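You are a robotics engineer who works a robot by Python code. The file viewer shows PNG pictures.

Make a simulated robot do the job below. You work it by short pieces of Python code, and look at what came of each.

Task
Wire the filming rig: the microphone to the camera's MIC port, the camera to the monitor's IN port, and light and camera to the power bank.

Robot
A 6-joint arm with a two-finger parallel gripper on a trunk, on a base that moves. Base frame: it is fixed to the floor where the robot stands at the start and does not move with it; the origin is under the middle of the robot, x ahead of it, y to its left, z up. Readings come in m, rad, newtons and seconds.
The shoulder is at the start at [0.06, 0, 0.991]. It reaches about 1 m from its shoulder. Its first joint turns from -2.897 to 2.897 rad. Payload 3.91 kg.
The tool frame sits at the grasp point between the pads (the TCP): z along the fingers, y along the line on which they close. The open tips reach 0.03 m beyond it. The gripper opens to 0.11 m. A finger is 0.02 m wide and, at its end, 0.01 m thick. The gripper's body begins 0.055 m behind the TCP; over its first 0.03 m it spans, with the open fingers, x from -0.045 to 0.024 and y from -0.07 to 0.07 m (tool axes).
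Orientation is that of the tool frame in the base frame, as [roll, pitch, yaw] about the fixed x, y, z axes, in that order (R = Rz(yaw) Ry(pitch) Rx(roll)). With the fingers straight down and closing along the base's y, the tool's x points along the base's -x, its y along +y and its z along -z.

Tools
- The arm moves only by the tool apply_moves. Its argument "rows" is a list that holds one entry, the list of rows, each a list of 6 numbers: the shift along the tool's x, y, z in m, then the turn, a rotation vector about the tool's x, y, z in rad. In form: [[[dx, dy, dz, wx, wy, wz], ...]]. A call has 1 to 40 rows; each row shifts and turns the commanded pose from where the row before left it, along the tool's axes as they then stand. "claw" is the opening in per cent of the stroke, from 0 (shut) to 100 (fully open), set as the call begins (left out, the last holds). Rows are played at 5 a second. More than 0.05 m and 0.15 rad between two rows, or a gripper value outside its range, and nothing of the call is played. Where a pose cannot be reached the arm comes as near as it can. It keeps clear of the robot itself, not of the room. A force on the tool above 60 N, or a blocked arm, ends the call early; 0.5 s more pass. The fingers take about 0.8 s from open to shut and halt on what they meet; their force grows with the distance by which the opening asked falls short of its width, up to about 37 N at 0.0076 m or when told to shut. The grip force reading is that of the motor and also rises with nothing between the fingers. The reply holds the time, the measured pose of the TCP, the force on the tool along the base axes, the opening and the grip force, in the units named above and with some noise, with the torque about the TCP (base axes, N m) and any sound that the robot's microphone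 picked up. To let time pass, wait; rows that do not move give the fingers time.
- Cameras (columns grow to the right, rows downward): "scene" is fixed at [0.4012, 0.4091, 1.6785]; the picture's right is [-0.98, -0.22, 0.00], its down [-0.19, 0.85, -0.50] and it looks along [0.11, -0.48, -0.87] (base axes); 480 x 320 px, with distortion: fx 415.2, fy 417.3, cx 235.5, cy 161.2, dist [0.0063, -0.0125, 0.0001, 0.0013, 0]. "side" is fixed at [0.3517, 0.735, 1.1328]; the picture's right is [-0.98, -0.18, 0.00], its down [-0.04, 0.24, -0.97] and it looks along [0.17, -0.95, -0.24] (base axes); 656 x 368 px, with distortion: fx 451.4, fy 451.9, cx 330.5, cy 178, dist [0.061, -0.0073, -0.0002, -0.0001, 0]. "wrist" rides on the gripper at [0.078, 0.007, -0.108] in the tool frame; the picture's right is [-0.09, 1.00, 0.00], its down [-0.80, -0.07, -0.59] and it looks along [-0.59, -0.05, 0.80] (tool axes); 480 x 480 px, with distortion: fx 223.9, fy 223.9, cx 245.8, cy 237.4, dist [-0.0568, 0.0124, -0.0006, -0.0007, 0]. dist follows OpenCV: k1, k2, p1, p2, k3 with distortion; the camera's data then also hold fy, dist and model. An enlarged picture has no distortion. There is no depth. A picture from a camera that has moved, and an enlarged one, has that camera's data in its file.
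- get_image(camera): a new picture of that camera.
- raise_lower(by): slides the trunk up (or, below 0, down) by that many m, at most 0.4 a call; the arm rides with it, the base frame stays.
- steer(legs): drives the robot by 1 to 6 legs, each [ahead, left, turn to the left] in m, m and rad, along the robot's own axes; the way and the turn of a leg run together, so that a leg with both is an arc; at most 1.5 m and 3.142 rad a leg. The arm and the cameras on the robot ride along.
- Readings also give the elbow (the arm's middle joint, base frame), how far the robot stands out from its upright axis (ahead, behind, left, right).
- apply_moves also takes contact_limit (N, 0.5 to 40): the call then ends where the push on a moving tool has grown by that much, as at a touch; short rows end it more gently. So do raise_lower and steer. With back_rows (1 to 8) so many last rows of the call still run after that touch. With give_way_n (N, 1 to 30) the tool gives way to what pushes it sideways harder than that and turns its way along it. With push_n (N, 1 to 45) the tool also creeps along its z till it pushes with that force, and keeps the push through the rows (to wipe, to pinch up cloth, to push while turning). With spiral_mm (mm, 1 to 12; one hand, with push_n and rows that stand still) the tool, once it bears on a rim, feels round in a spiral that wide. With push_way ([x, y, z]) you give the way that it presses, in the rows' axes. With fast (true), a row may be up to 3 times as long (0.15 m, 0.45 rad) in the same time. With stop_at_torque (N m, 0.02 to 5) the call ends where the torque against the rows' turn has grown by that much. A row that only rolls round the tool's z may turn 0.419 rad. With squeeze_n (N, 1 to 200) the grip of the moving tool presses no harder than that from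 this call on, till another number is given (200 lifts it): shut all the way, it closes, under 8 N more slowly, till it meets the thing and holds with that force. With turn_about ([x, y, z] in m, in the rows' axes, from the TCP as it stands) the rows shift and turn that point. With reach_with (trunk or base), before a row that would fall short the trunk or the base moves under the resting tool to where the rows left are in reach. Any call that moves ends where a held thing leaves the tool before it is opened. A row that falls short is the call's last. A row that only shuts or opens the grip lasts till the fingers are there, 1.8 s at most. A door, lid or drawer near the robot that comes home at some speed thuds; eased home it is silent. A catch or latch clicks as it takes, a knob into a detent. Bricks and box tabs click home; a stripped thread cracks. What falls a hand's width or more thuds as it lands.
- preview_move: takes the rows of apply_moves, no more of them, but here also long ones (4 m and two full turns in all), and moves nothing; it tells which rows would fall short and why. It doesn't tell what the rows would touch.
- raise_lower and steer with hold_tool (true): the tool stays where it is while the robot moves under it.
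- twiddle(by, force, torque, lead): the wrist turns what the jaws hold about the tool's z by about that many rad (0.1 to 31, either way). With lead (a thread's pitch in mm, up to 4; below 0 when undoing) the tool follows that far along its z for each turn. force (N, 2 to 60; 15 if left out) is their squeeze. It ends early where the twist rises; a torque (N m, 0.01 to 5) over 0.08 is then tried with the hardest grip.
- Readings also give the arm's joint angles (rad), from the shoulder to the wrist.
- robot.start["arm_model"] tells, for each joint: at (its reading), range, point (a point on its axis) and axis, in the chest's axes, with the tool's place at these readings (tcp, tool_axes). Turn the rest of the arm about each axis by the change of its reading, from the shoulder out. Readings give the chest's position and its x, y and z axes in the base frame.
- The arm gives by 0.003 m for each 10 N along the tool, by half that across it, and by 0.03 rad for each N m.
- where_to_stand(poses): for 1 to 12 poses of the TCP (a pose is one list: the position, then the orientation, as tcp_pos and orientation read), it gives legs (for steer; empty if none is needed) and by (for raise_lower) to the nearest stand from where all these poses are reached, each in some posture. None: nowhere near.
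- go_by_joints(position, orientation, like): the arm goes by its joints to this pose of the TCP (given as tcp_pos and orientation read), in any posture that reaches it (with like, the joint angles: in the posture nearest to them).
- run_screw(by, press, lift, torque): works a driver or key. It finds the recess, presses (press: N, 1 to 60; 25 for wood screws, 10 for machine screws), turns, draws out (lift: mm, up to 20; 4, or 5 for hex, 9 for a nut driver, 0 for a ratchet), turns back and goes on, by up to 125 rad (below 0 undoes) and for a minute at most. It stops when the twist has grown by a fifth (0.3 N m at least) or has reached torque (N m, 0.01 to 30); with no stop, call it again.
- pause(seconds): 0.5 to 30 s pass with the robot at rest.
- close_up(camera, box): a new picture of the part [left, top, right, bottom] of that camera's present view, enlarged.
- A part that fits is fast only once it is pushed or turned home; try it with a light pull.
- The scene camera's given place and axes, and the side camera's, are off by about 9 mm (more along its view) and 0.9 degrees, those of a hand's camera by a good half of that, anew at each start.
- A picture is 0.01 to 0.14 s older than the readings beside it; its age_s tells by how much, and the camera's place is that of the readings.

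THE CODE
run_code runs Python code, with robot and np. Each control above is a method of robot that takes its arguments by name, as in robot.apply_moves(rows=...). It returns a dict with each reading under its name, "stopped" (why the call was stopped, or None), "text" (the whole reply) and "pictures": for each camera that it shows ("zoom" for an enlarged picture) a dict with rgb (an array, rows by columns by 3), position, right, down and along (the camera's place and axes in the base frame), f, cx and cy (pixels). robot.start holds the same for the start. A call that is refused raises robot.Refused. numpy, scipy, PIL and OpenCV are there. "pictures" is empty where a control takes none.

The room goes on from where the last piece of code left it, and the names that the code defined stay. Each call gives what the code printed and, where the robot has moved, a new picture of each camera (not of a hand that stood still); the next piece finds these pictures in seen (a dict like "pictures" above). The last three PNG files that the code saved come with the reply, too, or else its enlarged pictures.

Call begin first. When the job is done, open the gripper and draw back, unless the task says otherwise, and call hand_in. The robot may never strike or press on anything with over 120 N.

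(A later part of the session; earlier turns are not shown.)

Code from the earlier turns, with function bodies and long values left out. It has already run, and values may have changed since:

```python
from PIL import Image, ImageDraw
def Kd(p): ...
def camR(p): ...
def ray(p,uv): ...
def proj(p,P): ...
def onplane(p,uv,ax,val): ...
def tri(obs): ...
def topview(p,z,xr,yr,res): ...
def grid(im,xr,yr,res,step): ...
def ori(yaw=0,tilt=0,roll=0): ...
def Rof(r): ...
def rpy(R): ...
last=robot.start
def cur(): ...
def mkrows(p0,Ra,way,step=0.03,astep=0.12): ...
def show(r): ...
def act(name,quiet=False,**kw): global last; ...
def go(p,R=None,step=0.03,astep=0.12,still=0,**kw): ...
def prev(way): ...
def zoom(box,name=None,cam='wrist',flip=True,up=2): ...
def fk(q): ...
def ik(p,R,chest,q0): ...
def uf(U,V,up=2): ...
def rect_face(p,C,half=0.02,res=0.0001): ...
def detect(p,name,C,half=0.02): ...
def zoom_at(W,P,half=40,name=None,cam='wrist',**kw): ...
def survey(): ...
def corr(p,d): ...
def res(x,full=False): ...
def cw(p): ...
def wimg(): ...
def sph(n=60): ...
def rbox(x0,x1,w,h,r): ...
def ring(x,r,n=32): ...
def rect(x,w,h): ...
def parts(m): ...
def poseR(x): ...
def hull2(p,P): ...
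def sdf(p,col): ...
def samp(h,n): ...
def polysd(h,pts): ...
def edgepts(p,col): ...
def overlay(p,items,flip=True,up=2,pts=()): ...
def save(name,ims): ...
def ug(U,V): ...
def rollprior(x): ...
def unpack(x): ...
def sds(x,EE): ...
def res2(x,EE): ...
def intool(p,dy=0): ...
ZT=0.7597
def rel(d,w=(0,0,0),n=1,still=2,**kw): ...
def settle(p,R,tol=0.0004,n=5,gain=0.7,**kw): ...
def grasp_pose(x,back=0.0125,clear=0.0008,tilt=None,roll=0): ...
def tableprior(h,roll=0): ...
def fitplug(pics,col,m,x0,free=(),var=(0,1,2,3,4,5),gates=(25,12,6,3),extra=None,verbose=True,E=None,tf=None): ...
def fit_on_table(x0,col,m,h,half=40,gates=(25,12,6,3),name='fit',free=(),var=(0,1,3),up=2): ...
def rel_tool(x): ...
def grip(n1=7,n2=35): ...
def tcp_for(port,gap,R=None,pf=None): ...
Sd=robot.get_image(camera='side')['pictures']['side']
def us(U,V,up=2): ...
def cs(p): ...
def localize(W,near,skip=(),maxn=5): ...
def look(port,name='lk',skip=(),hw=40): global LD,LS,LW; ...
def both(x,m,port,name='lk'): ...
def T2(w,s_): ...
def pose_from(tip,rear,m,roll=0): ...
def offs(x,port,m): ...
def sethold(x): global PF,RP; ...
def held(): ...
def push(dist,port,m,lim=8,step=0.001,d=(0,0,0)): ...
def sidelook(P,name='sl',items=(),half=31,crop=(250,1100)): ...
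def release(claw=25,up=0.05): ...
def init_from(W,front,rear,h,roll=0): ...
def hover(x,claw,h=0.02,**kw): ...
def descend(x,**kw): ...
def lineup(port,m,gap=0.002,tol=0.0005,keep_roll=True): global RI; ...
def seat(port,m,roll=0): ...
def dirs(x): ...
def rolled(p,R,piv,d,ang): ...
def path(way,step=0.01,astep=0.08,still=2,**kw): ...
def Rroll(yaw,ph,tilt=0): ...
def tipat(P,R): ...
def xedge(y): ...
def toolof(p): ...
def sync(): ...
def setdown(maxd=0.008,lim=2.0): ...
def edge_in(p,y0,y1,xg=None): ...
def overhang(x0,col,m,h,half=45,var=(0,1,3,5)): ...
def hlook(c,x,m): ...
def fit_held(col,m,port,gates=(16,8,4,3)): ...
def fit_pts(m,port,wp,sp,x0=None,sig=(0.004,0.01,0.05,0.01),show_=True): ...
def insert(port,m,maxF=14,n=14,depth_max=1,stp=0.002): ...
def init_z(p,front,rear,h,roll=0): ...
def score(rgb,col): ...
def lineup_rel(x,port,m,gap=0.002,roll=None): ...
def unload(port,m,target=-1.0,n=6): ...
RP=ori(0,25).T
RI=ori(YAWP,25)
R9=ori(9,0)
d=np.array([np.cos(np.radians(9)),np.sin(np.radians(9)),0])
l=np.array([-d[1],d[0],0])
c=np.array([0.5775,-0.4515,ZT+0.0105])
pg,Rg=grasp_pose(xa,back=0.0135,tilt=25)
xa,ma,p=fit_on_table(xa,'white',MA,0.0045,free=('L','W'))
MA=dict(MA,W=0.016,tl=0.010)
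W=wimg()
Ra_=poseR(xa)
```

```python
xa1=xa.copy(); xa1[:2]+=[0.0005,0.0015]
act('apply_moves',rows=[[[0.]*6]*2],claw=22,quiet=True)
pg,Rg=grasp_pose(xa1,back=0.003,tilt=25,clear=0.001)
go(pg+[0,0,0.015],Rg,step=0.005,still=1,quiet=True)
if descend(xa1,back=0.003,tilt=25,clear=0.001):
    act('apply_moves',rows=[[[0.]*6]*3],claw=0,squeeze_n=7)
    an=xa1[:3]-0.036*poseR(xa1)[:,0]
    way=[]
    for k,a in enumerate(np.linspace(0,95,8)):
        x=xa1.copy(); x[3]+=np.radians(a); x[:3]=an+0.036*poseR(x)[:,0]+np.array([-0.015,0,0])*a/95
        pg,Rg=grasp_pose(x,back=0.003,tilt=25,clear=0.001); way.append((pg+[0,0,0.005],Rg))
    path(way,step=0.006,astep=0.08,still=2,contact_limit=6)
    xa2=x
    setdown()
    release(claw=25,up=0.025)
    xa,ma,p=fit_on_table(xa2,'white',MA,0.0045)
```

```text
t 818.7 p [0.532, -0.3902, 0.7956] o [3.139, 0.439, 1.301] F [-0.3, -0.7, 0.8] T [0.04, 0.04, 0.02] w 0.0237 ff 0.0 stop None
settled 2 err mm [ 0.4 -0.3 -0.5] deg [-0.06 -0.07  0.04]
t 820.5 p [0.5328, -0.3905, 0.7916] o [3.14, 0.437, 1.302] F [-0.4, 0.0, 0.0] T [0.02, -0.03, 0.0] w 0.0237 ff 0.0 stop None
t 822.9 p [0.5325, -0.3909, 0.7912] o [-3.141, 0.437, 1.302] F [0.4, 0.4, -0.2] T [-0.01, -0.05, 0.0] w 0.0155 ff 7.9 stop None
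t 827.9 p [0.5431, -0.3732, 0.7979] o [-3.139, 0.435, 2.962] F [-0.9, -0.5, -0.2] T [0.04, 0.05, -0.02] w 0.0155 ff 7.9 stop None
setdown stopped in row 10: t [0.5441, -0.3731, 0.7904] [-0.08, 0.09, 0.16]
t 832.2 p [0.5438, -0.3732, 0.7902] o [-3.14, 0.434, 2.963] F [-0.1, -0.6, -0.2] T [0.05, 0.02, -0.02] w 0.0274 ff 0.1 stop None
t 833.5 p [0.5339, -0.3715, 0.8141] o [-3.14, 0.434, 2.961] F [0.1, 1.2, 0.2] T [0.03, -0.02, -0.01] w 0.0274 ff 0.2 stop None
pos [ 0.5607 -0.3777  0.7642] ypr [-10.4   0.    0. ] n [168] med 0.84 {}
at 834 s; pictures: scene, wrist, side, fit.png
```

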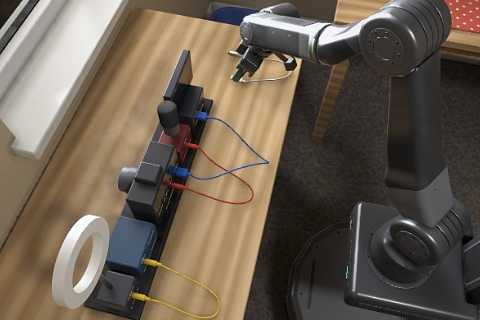

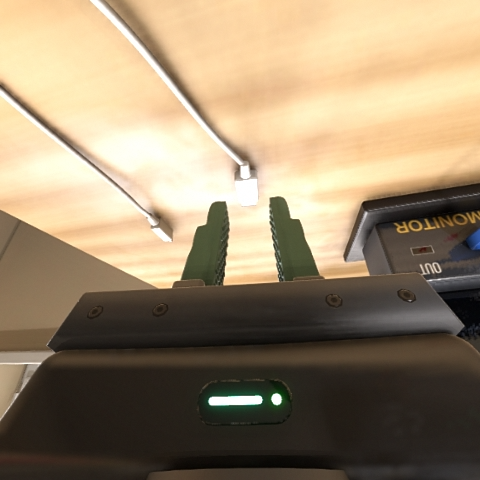

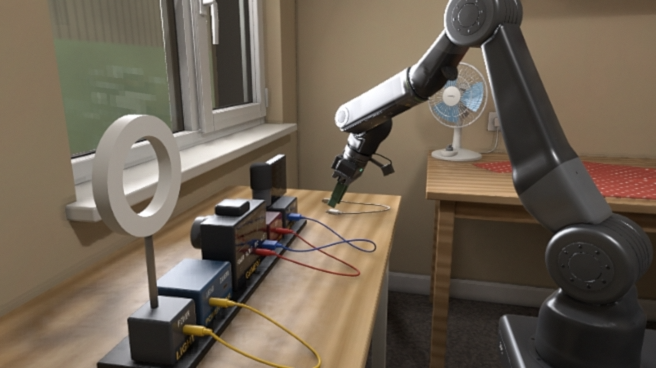

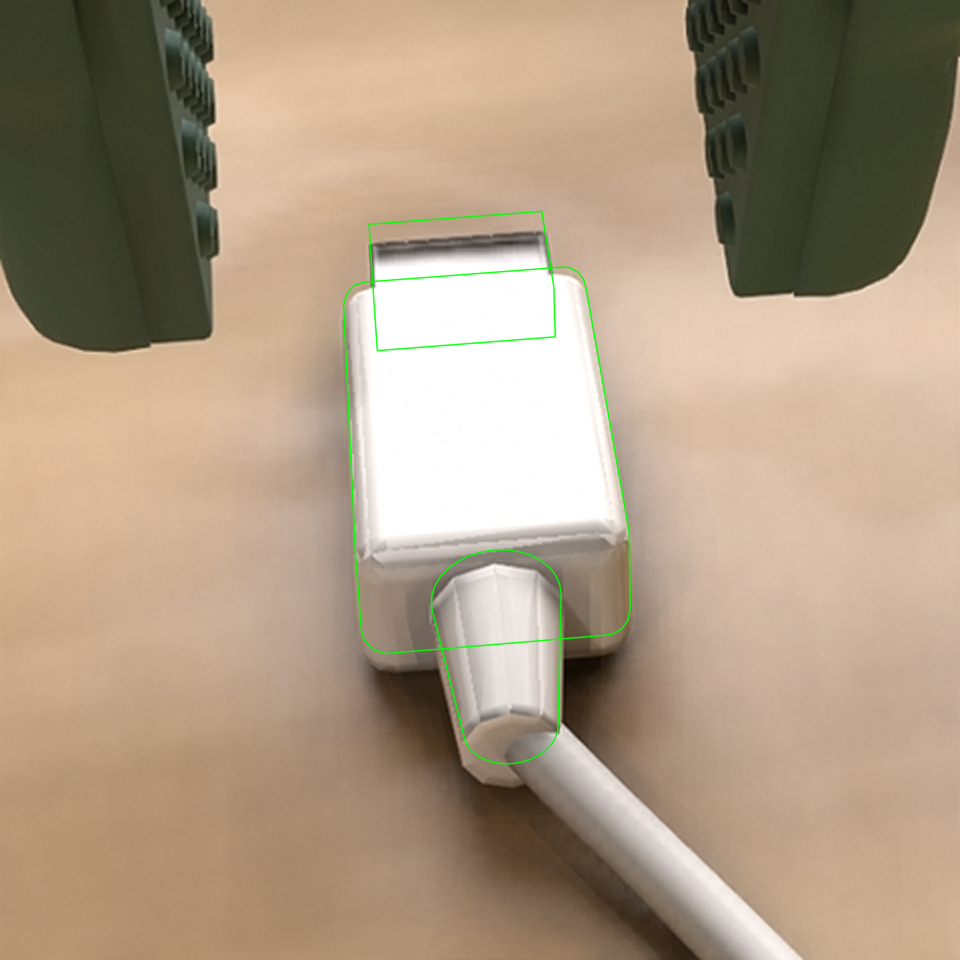

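```python
print(xa2,xa)
xa[:3]-=0.0018*poseR(xa)[:,0]
MA=dict(MA,tl=0.009)
pg,Rg=grasp_pose(xa,back=0.0135,tilt=25)
go(pg+[0,0,0.013],Rg,step=0.005,still=3,contact_limit=5)
hlook(xa[:3]-0.012*poseR(xa)[:,0],xa,MA)
sidelook(xa[:3],'sl2',[(xa,MA)],half=20)
```

```text
[ 0.5582 -0.3771  0.7642 -0.1815  0.      0.    ] [ 0.5607 -0.3777  0.7642 -0.1816  0.      0.    ]
t 834.7 p [0.5325, -0.3734, 0.8048] o [3.138, 0.441, 2.958] F [0.0, -0.1, -0.7] T [-0.02, 0.02, -0.01] w 0.0274 ff 0.1 stop None
at 835 s; pictures: scene, wrist, side, sl.png, sl2.png
```

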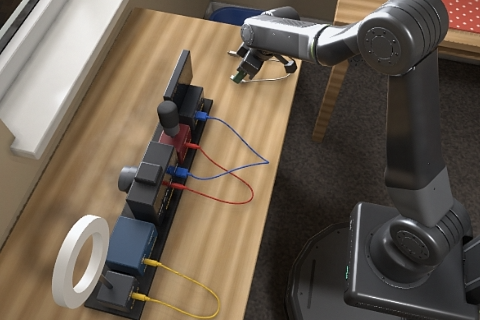

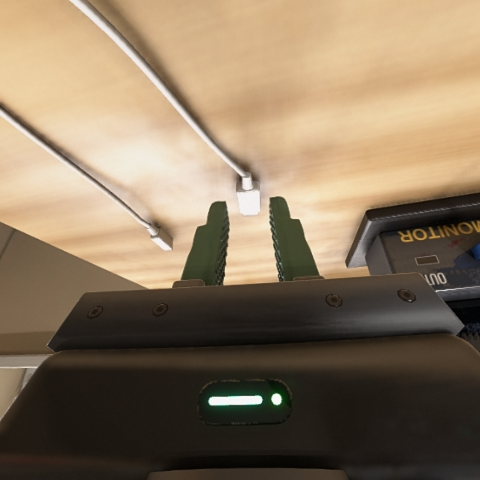

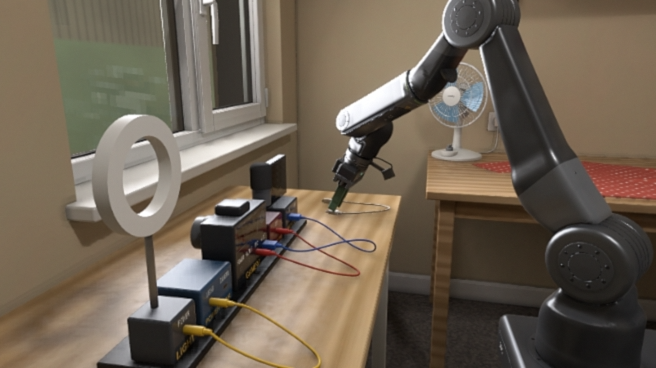

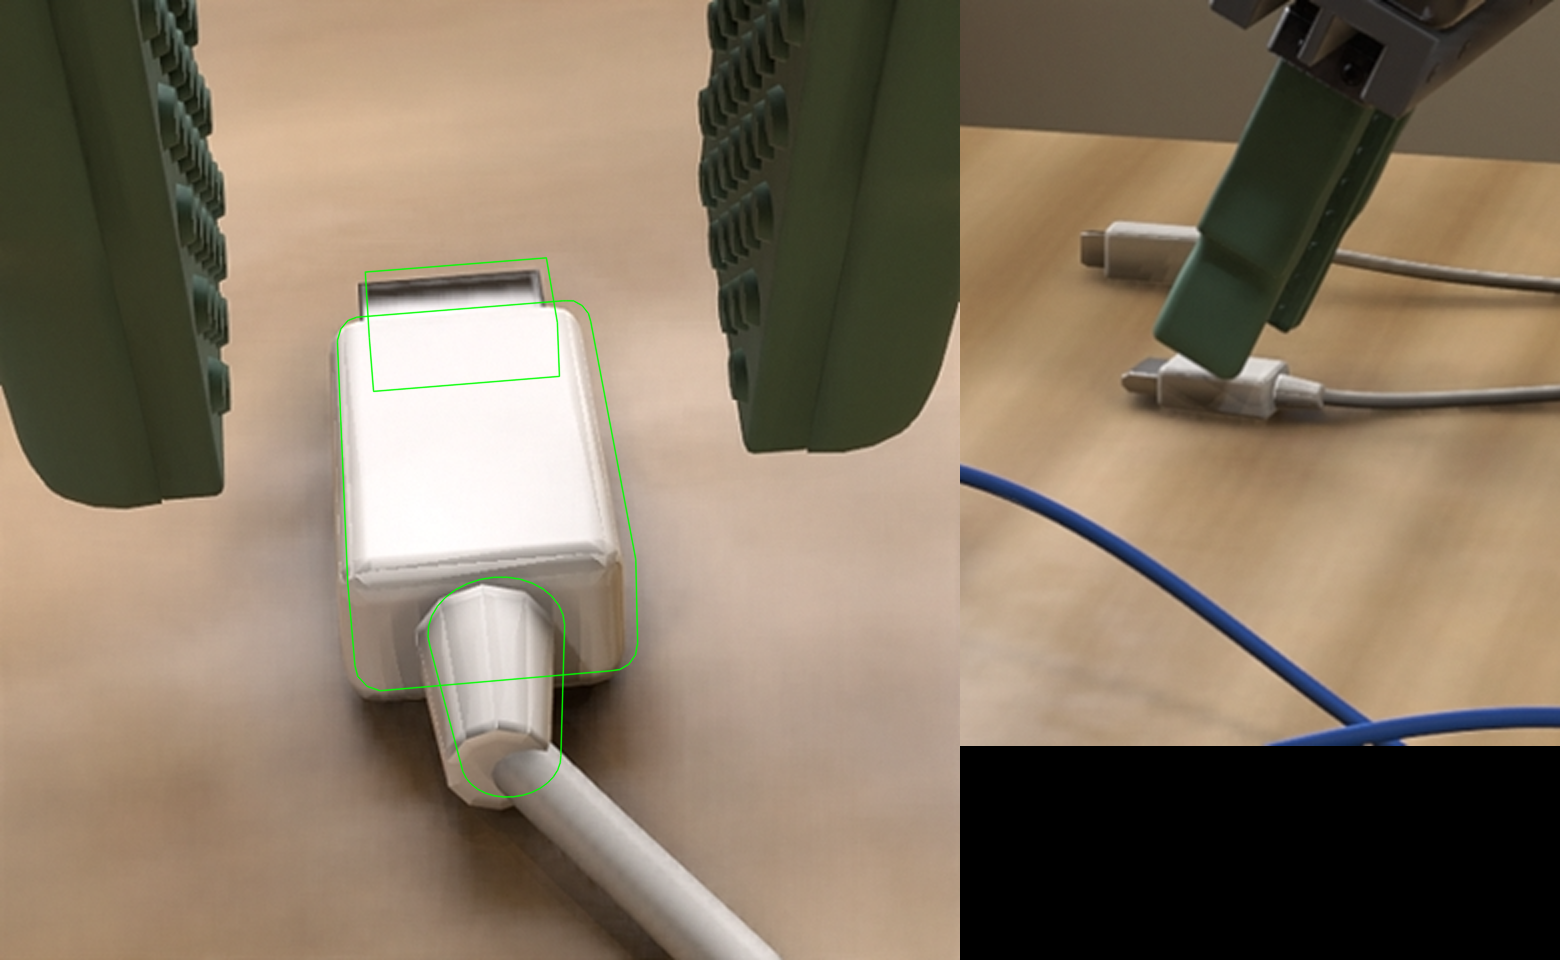

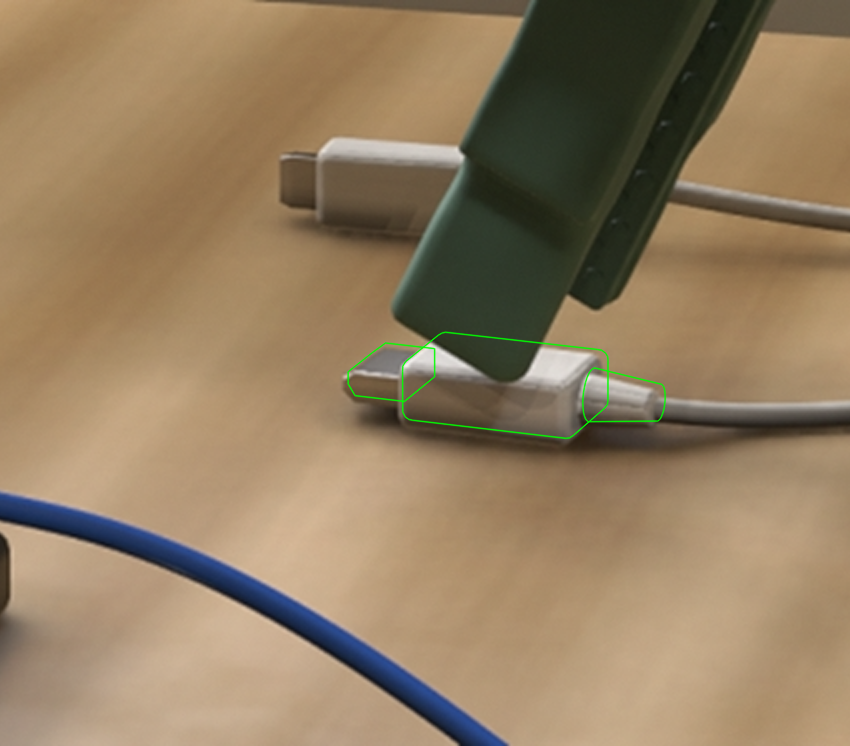

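```python
xa[1]+=0.0005; xa[0]+=0.0003
if descend(xa,back=0.0138,tilt=25):
    grip()
    sethold(xa)
    rel([0,0,0.03],n=4,contact_limit=8)
    x=held(); hlook(x[:3]-0.012*poseR(x)[:,0],x,MA)
```

```text
t 836.1 p [0.5336, -0.3715, 0.7945] o [3.14, 0.433, 2.959] F [0.9, 0.7, 0.2] T [-0.01, 0.0, 0.01] w 0.0274 ff 0.1 stop None
settled 3 err mm [ 1.  -0.6 -0. ] deg [-0.16  0.16  0.08]
t 839.7 p [0.5341, -0.3727, 0.7919] o [-3.138, 0.434, 2.963] F [-1.8, 0.8, 3.0] T [0.06, 0.03, 0.01] w 0.0274 ff 0.4 stop None
t 841.9 p [0.5343, -0.3729, 0.7918] o [3.141, 0.433, 2.959] F [-0.5, 1.0, 2.4] T [-0.01, -0.02, 0.04] w 0.0156 ff 8.1 stop None
t 842.6 p [0.5341, -0.3731, 0.7918] o [3.141, 0.436, 2.962] F [0.0, -1.1, 3.2] T [-0.01, -0.03, -0.01] w 0.0148 ff 36.2 stop None
PF [-11.3381   0.7171  35.7314] axis [-0.9064 -0.0022  0.4223]
t 844.4 p [0.5349, -0.3724, 0.8217] o [3.14, 0.434, 2.96] F [-0.4, 0.1, 0.3] T [-0.01, 0.01, -0.01] w 0.0148 ff 36.5 stop None
at 844 s; pictures: scene, wrist, side, sl.png
```

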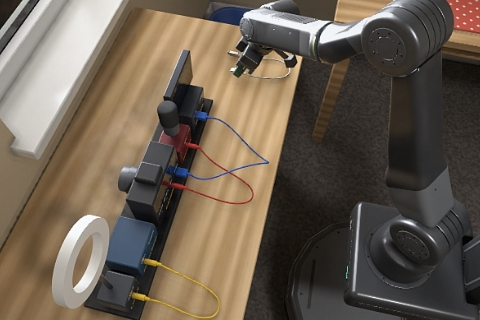

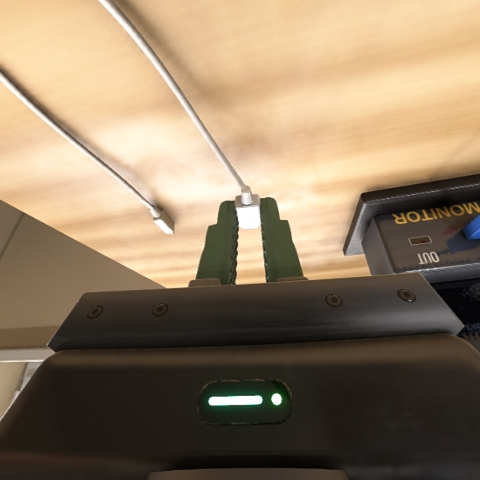

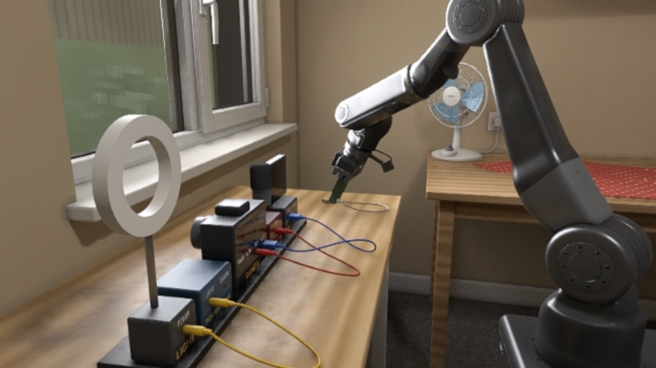

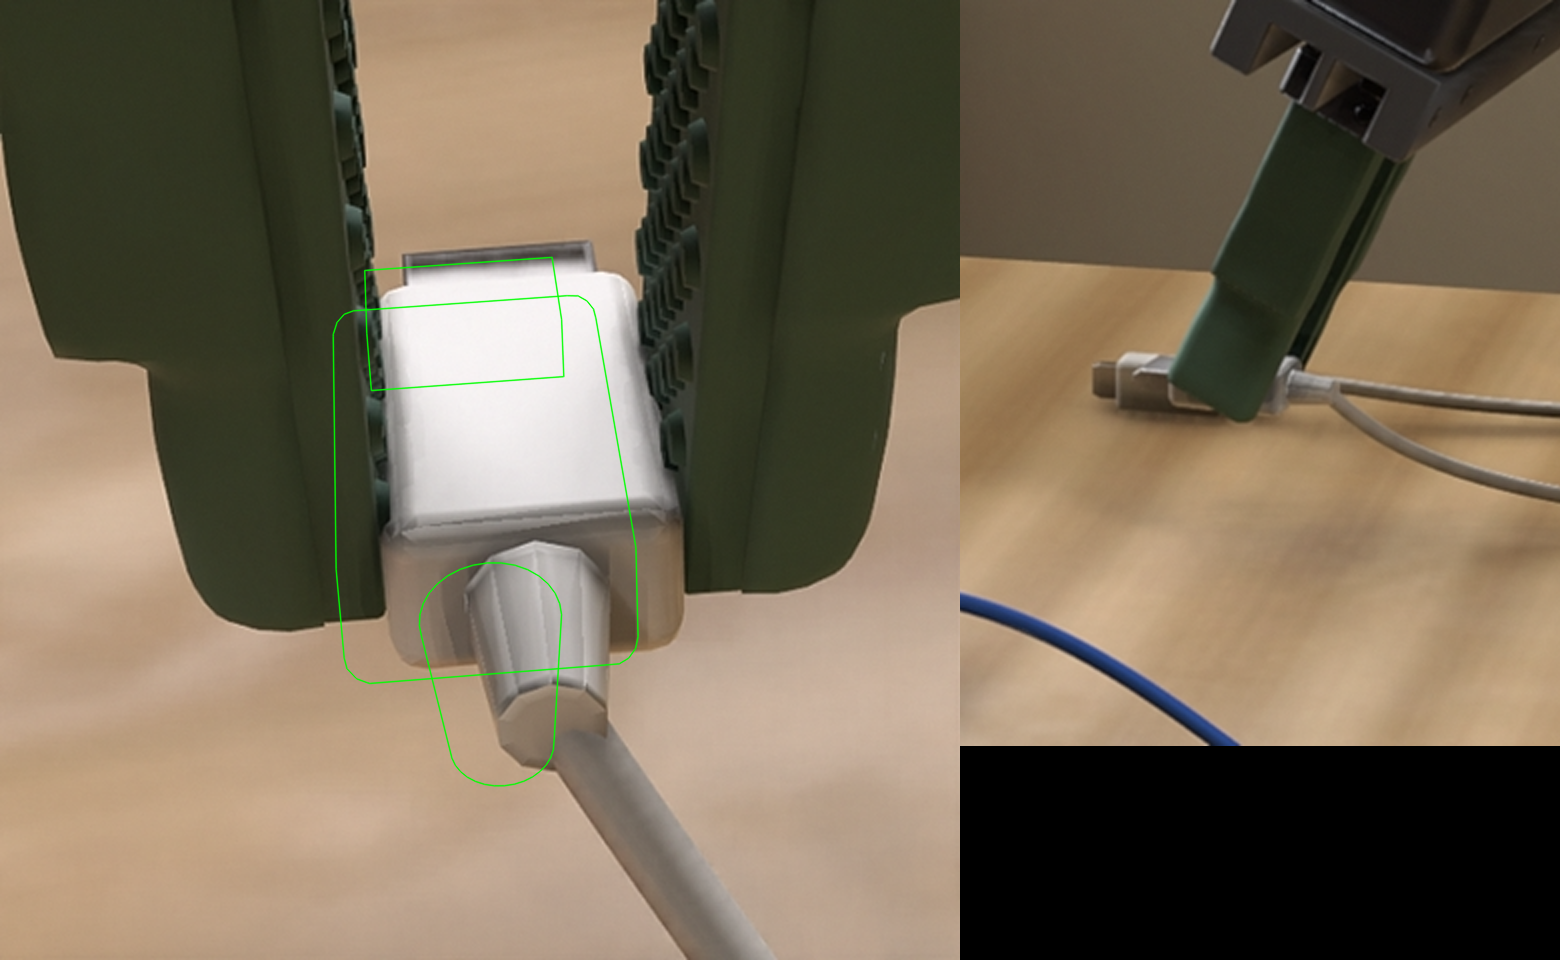

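```python
PF=np.array([-0.0128,-0.0015,0.0357])
def anch(P,R=None):
    R=RI if R is None else R
    return (np.array(P)-R@(PF-0.036*RP[:,0]),R)
def zs(P,half=40,crop=(0,1320)):
    p=cs(zoom_at(cs(Sd),P,half,cam='side')); return p['rgb']
ims=[]
for P in [(0.55,-0.45,0.90),(0.57,-0.46,0.84),(0.57,-0.46,0.805)]:
    path([anch(P)],step=0.005,still=3)
    ims.append(zs([0.51,-0.45,0.80],40))
Image.fromarray(np.vstack(ims)).save('seq.png')
```

```text
t 850.5 p [0.5573, -0.4489, 0.9271] o [3.139, 0.439, 3.115] F [-0.5, 0.0, -0.3] T [0.0, -0.01, -0.01] w 0.0148 ff 37.2 stop None
t 853.8 p [0.5808, -0.4587, 0.8662] o [-3.141, 0.43, 3.115] F [0.6, 0.0, -0.1] T [0.0, 0.01, 0.02] w 0.0148 ff 37.1 stop None
t 855.9 p [0.5796, -0.4582, 0.8323] o [3.137, 0.438, 3.113] F [0.2, 0.4, -0.7] T [0.02, -0.01, -0.04] w 0.0148 ff 36.6 stop None
at 856 s; pictures: scene, wrist, side, seq.png
```

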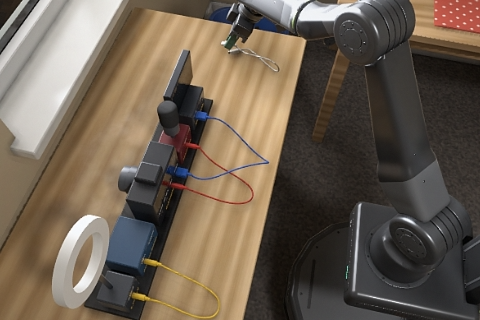

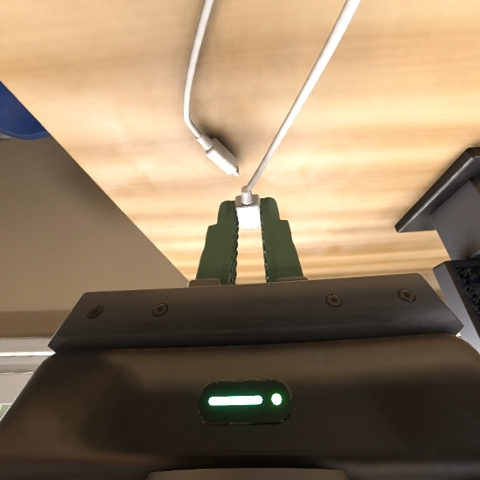

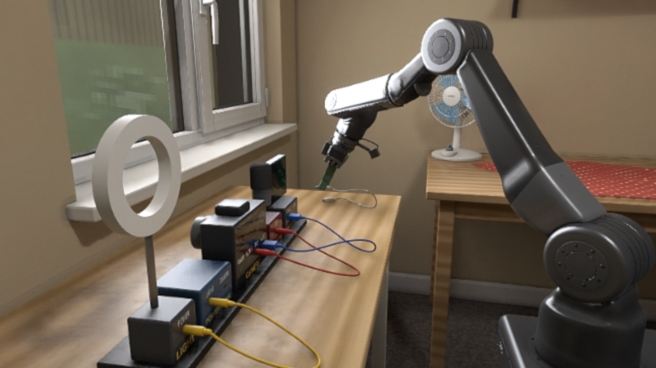

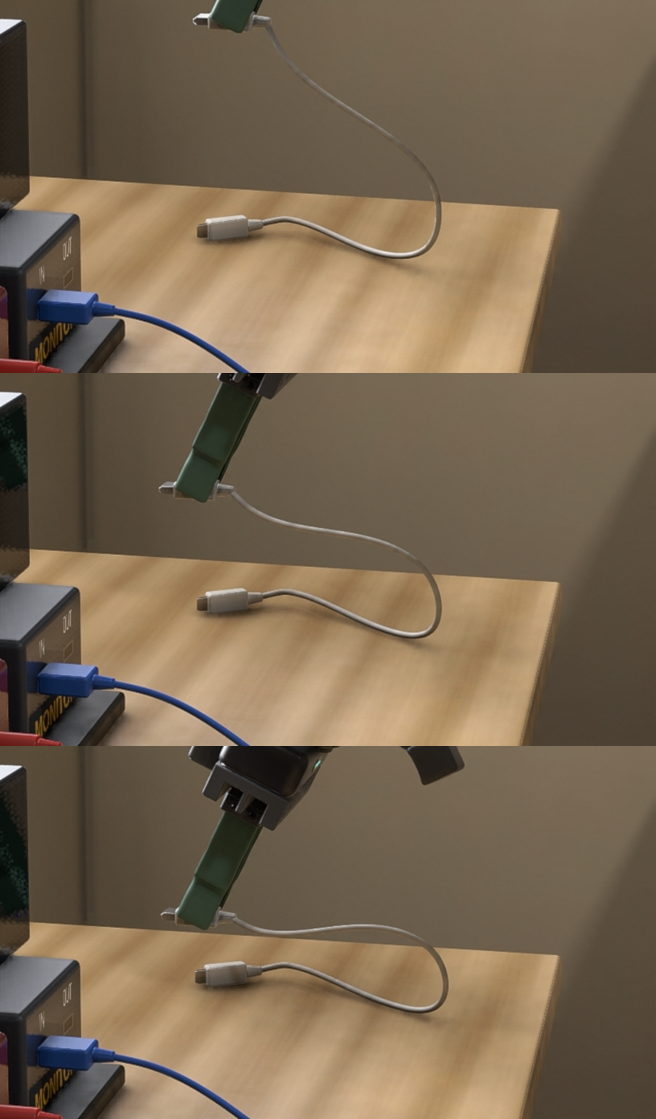

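```python
path([anch((0.54,-0.45,0.98))],step=0.006,still=0,quiet=True)
act('raise_lower',by=0.24,contact_limit=10)
print(last['joint angles'],last['chest position'])
prev([anch((0.52,0.09,1.22))])
a=zs([0.54,-0.45,0.90],60)
path([anch((0.52,-0.18,1.22))],step=0.008,still=0,quiet=True)
path([anch((0.53,0.09,1.22))],step=0.008,still=5)
act('pause',seconds=2,quiet=True)
b=zs([0.53,0.09,0.87],50)
Image.fromarray(np.vstack([a,b])).save('seq.png')
```

```text
t 877.8 p [0.5467, -0.4497, 1.2474] o [-3.137, 0.44, 3.117] F [-0.7, 0.0, 0.0] T [-0.01, -0.02, -0.01] w 0.0148 ff 37.0 stop None
[0.735, 0.668, 0.0, 0.763, 0.283, 1.37, -0.719] [-0.0001, -0.0015, 1.0832]
every row is in reach
t 893.5 p [0.5396, 0.0877, 1.247] o [3.141, 0.436, 3.114] F [-0.5, -0.4, -0.5] T [-0.01, 0.0, 0.01] w 0.0148 ff 36.9 stop None
at 896 s; pictures: scene, wrist, side, seq.png
```

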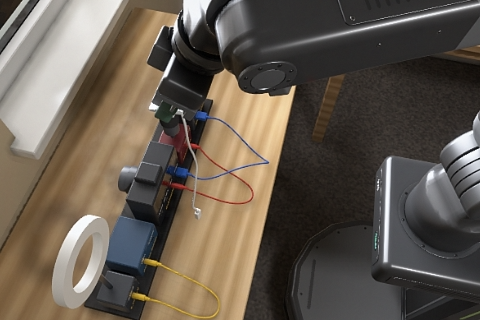

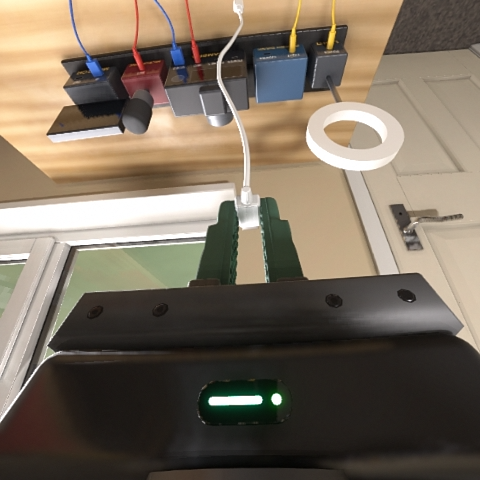

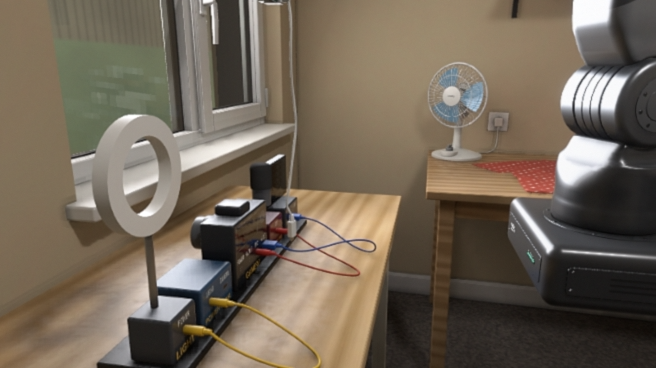

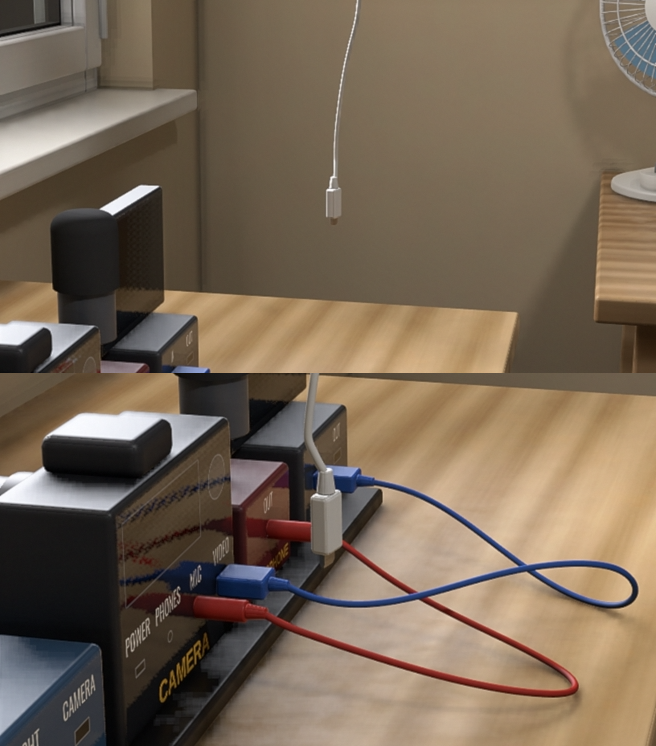

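```python
path([anch((0.565,0.10,1.22))],step=0.004,still=1,quiet=True)
act('raise_lower',by=-0.07,contact_limit=10)
ims=[]
for i in range(4):
    ims.append(zs([0.565,0.10,0.80],31)[:,200:460]); act('pause',seconds=1.5,quiet=True)
save('seq',ims)
z=zoom([150,170,240,250],'zc','scene')
```

```text
t 902.7 p [0.5749, 0.1026, 1.1773] o [3.141, 0.436, 3.114] F [-0.1, 0.1, -0.2] T [0.0, 0.01, 0.0] w 0.0148 ff 37.1 stop None
at 909 s; pictures: scene, wrist, side, seq.png, zc.png
```

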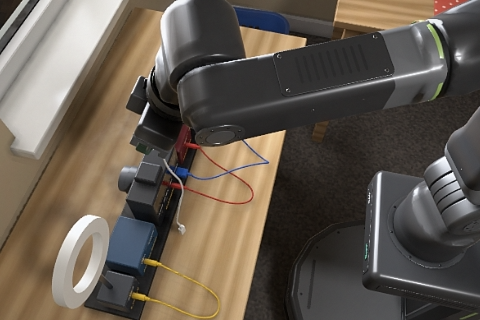

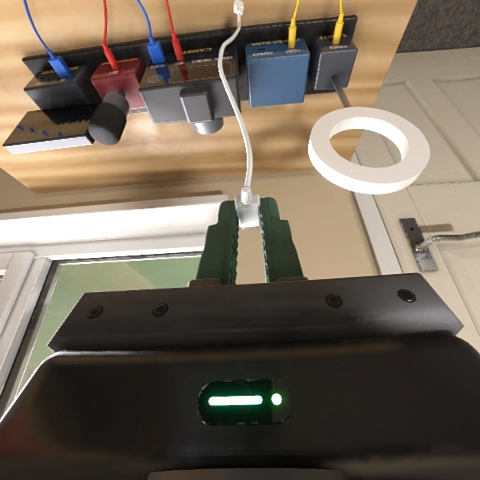

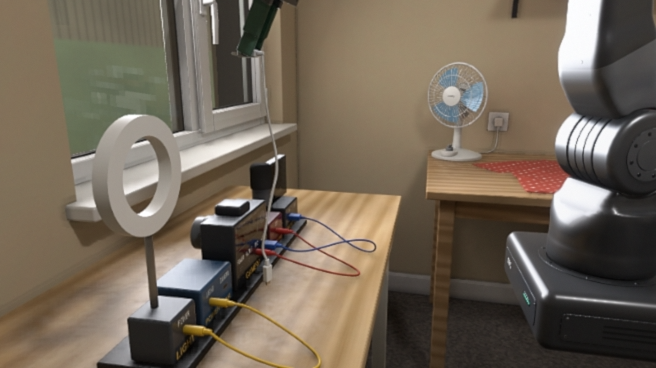

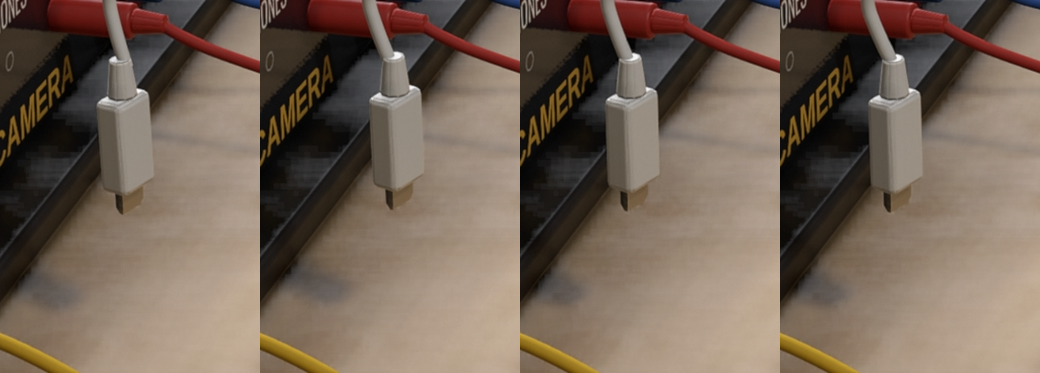

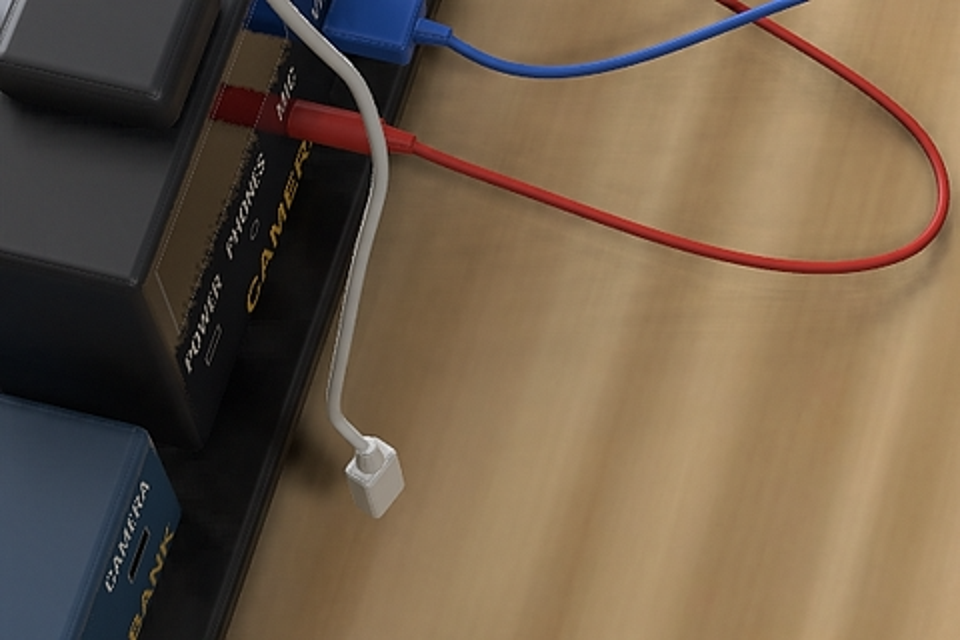

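```python
path([anch((0.575,0.055,1.15))],step=0.003,still=4,quiet=True)
ims=[zs([0.55,0.07,0.79],31)]
for P in [(0.572,0.056,1.134),(0.53,0.078,1.118),(0.48,0.105,1.085)]:
    path([anch(P)],step=0.003,still=2,quiet=True); ims.append(zs([0.55,0.07,0.79],31))
Image.fromarray(np.vstack([np.hstack(ims[:2]),np.hstack(ims[2:])])).save('seq.png')
z=zoom([150,170,270,250],'zc','scene')
```

```text
at 924 s; pictures: scene, wrist, side, seq.png, zc.png
```

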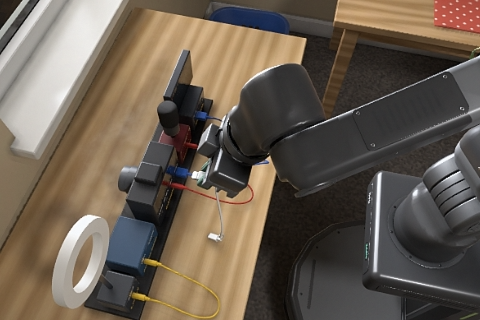

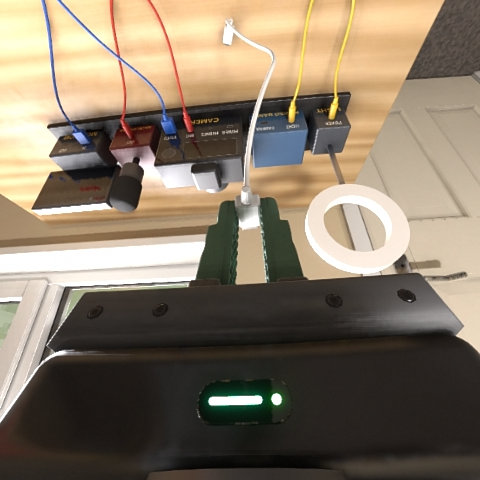

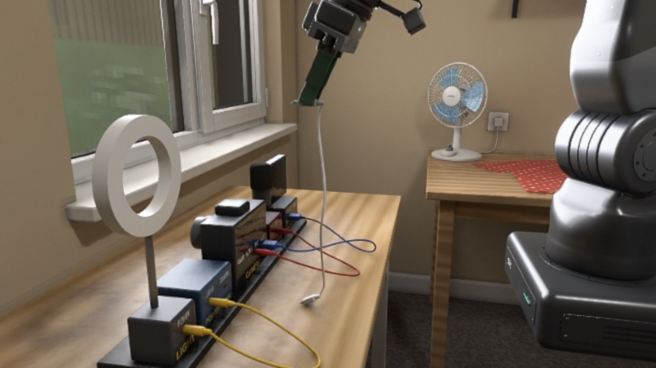

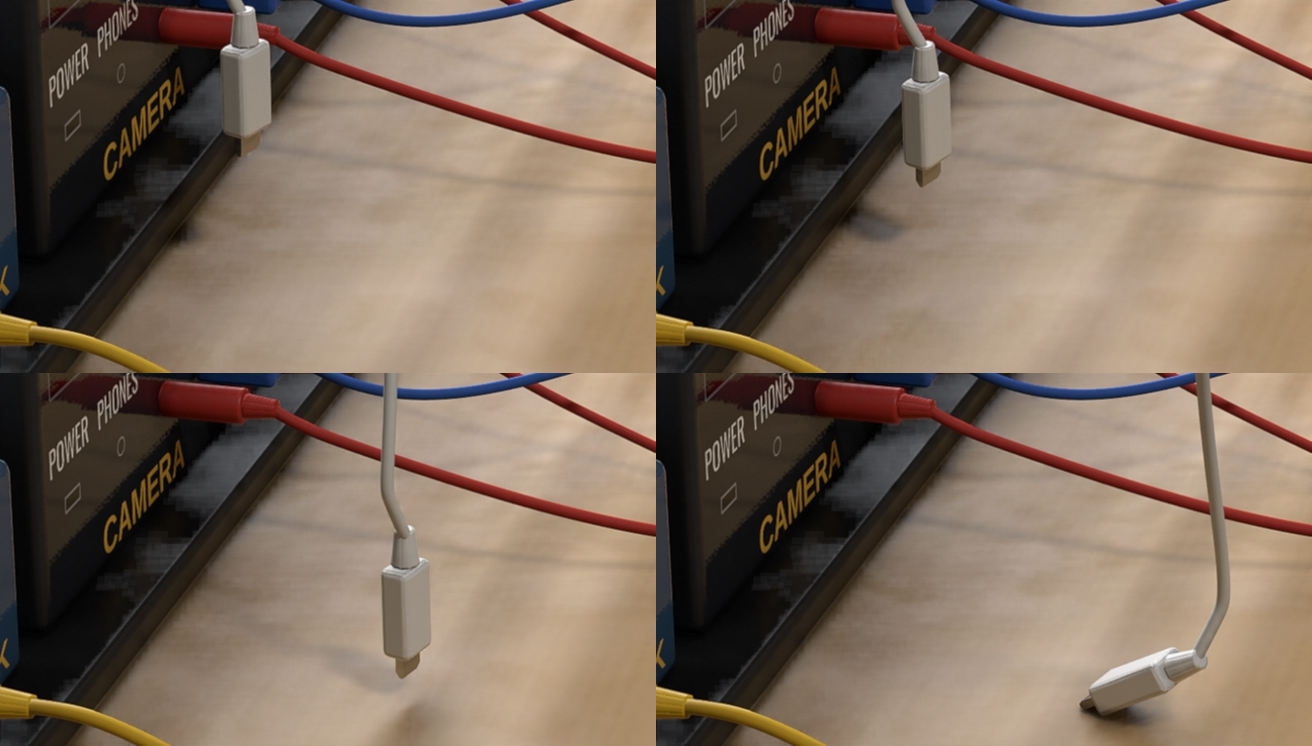

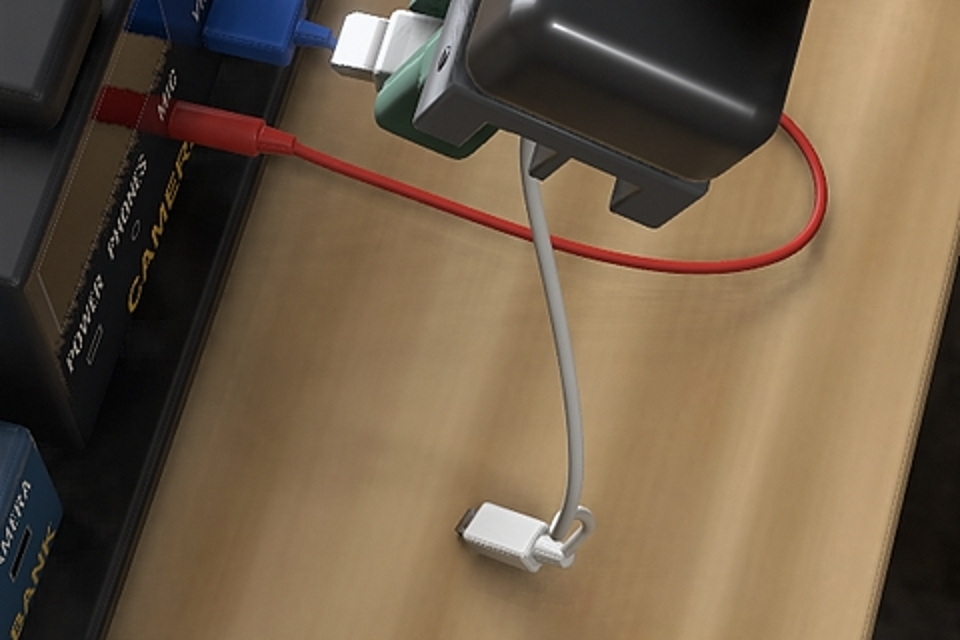

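```python
ims=[]
path([anch((0.48,0.105,1.06))],step=0.003,still=2,quiet=True); ims.append(zs([0.49,0.09,0.81],45))
act('raise_lower',by=-0.06,contact_limit=10,quiet=True); 
path([anch((0.50,0.105,0.99))],step=0.004,still=2,quiet=True); ims.append(zs([0.49,0.09,0.81],45))
act('raise_lower',by=-0.07,contact_limit=10,quiet=True); 
path([anch((0.53,0.11,0.91))],step=0.004,still=2,quiet=True); ims.append(zs([0.49,0.09,0.81],45))
act('raise_lower',by=-0.05,contact_limit=10,quiet=True); 
path([anch((0.55,0.12,0.85))],step=0.004,still=2); ims.append(zs([0.49,0.09,0.81],45))
Image.fromarray(np.vstack([np.hstack(ims[:2]),np.hstack(ims[2:])])).save('seq.png'); print(last['chest position'])
```

```text
t 944.6 p [0.5603, 0.1191, 0.8765] o [3.135, 0.434, 3.116] F [-0.2, 0.5, -0.9] T [0.01, 0.02, 0.01] w 0.0148 ff 37.0 stop None
[0.0001, 0.0013, 0.8354]
at 945 s; pictures: scene, wrist, side, seq.png
```

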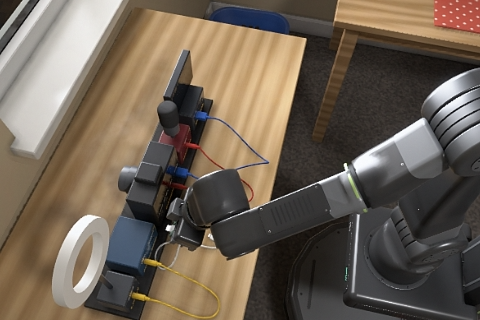

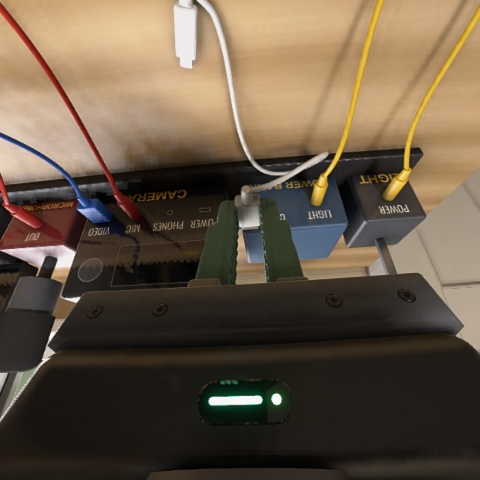

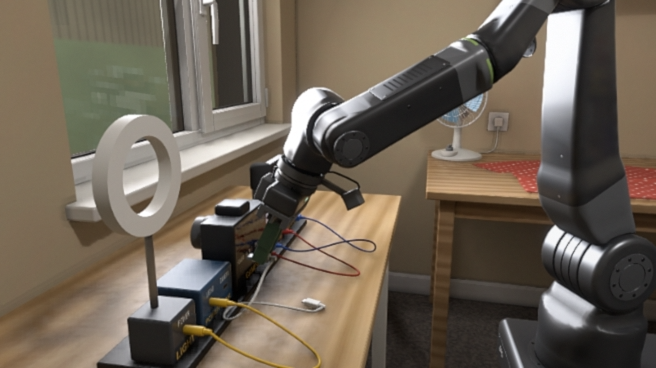

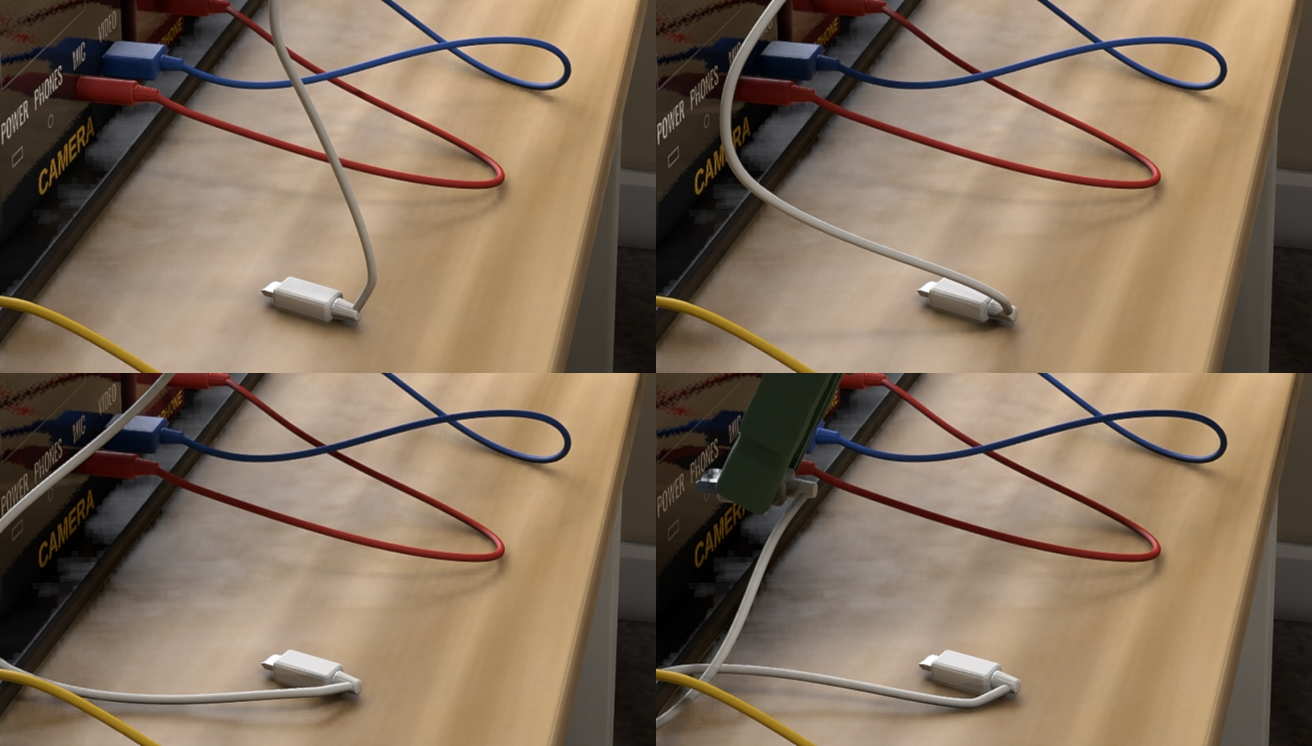

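```python
z=zoom([225,110,355,240],'zw')
z=zoom([190,255,330,345],'zs','side')
z=zoom([130,215,220,285],'zc','scene')
```

```text
at 945 s; pictures: zw.png, zs.png, zc.png
```

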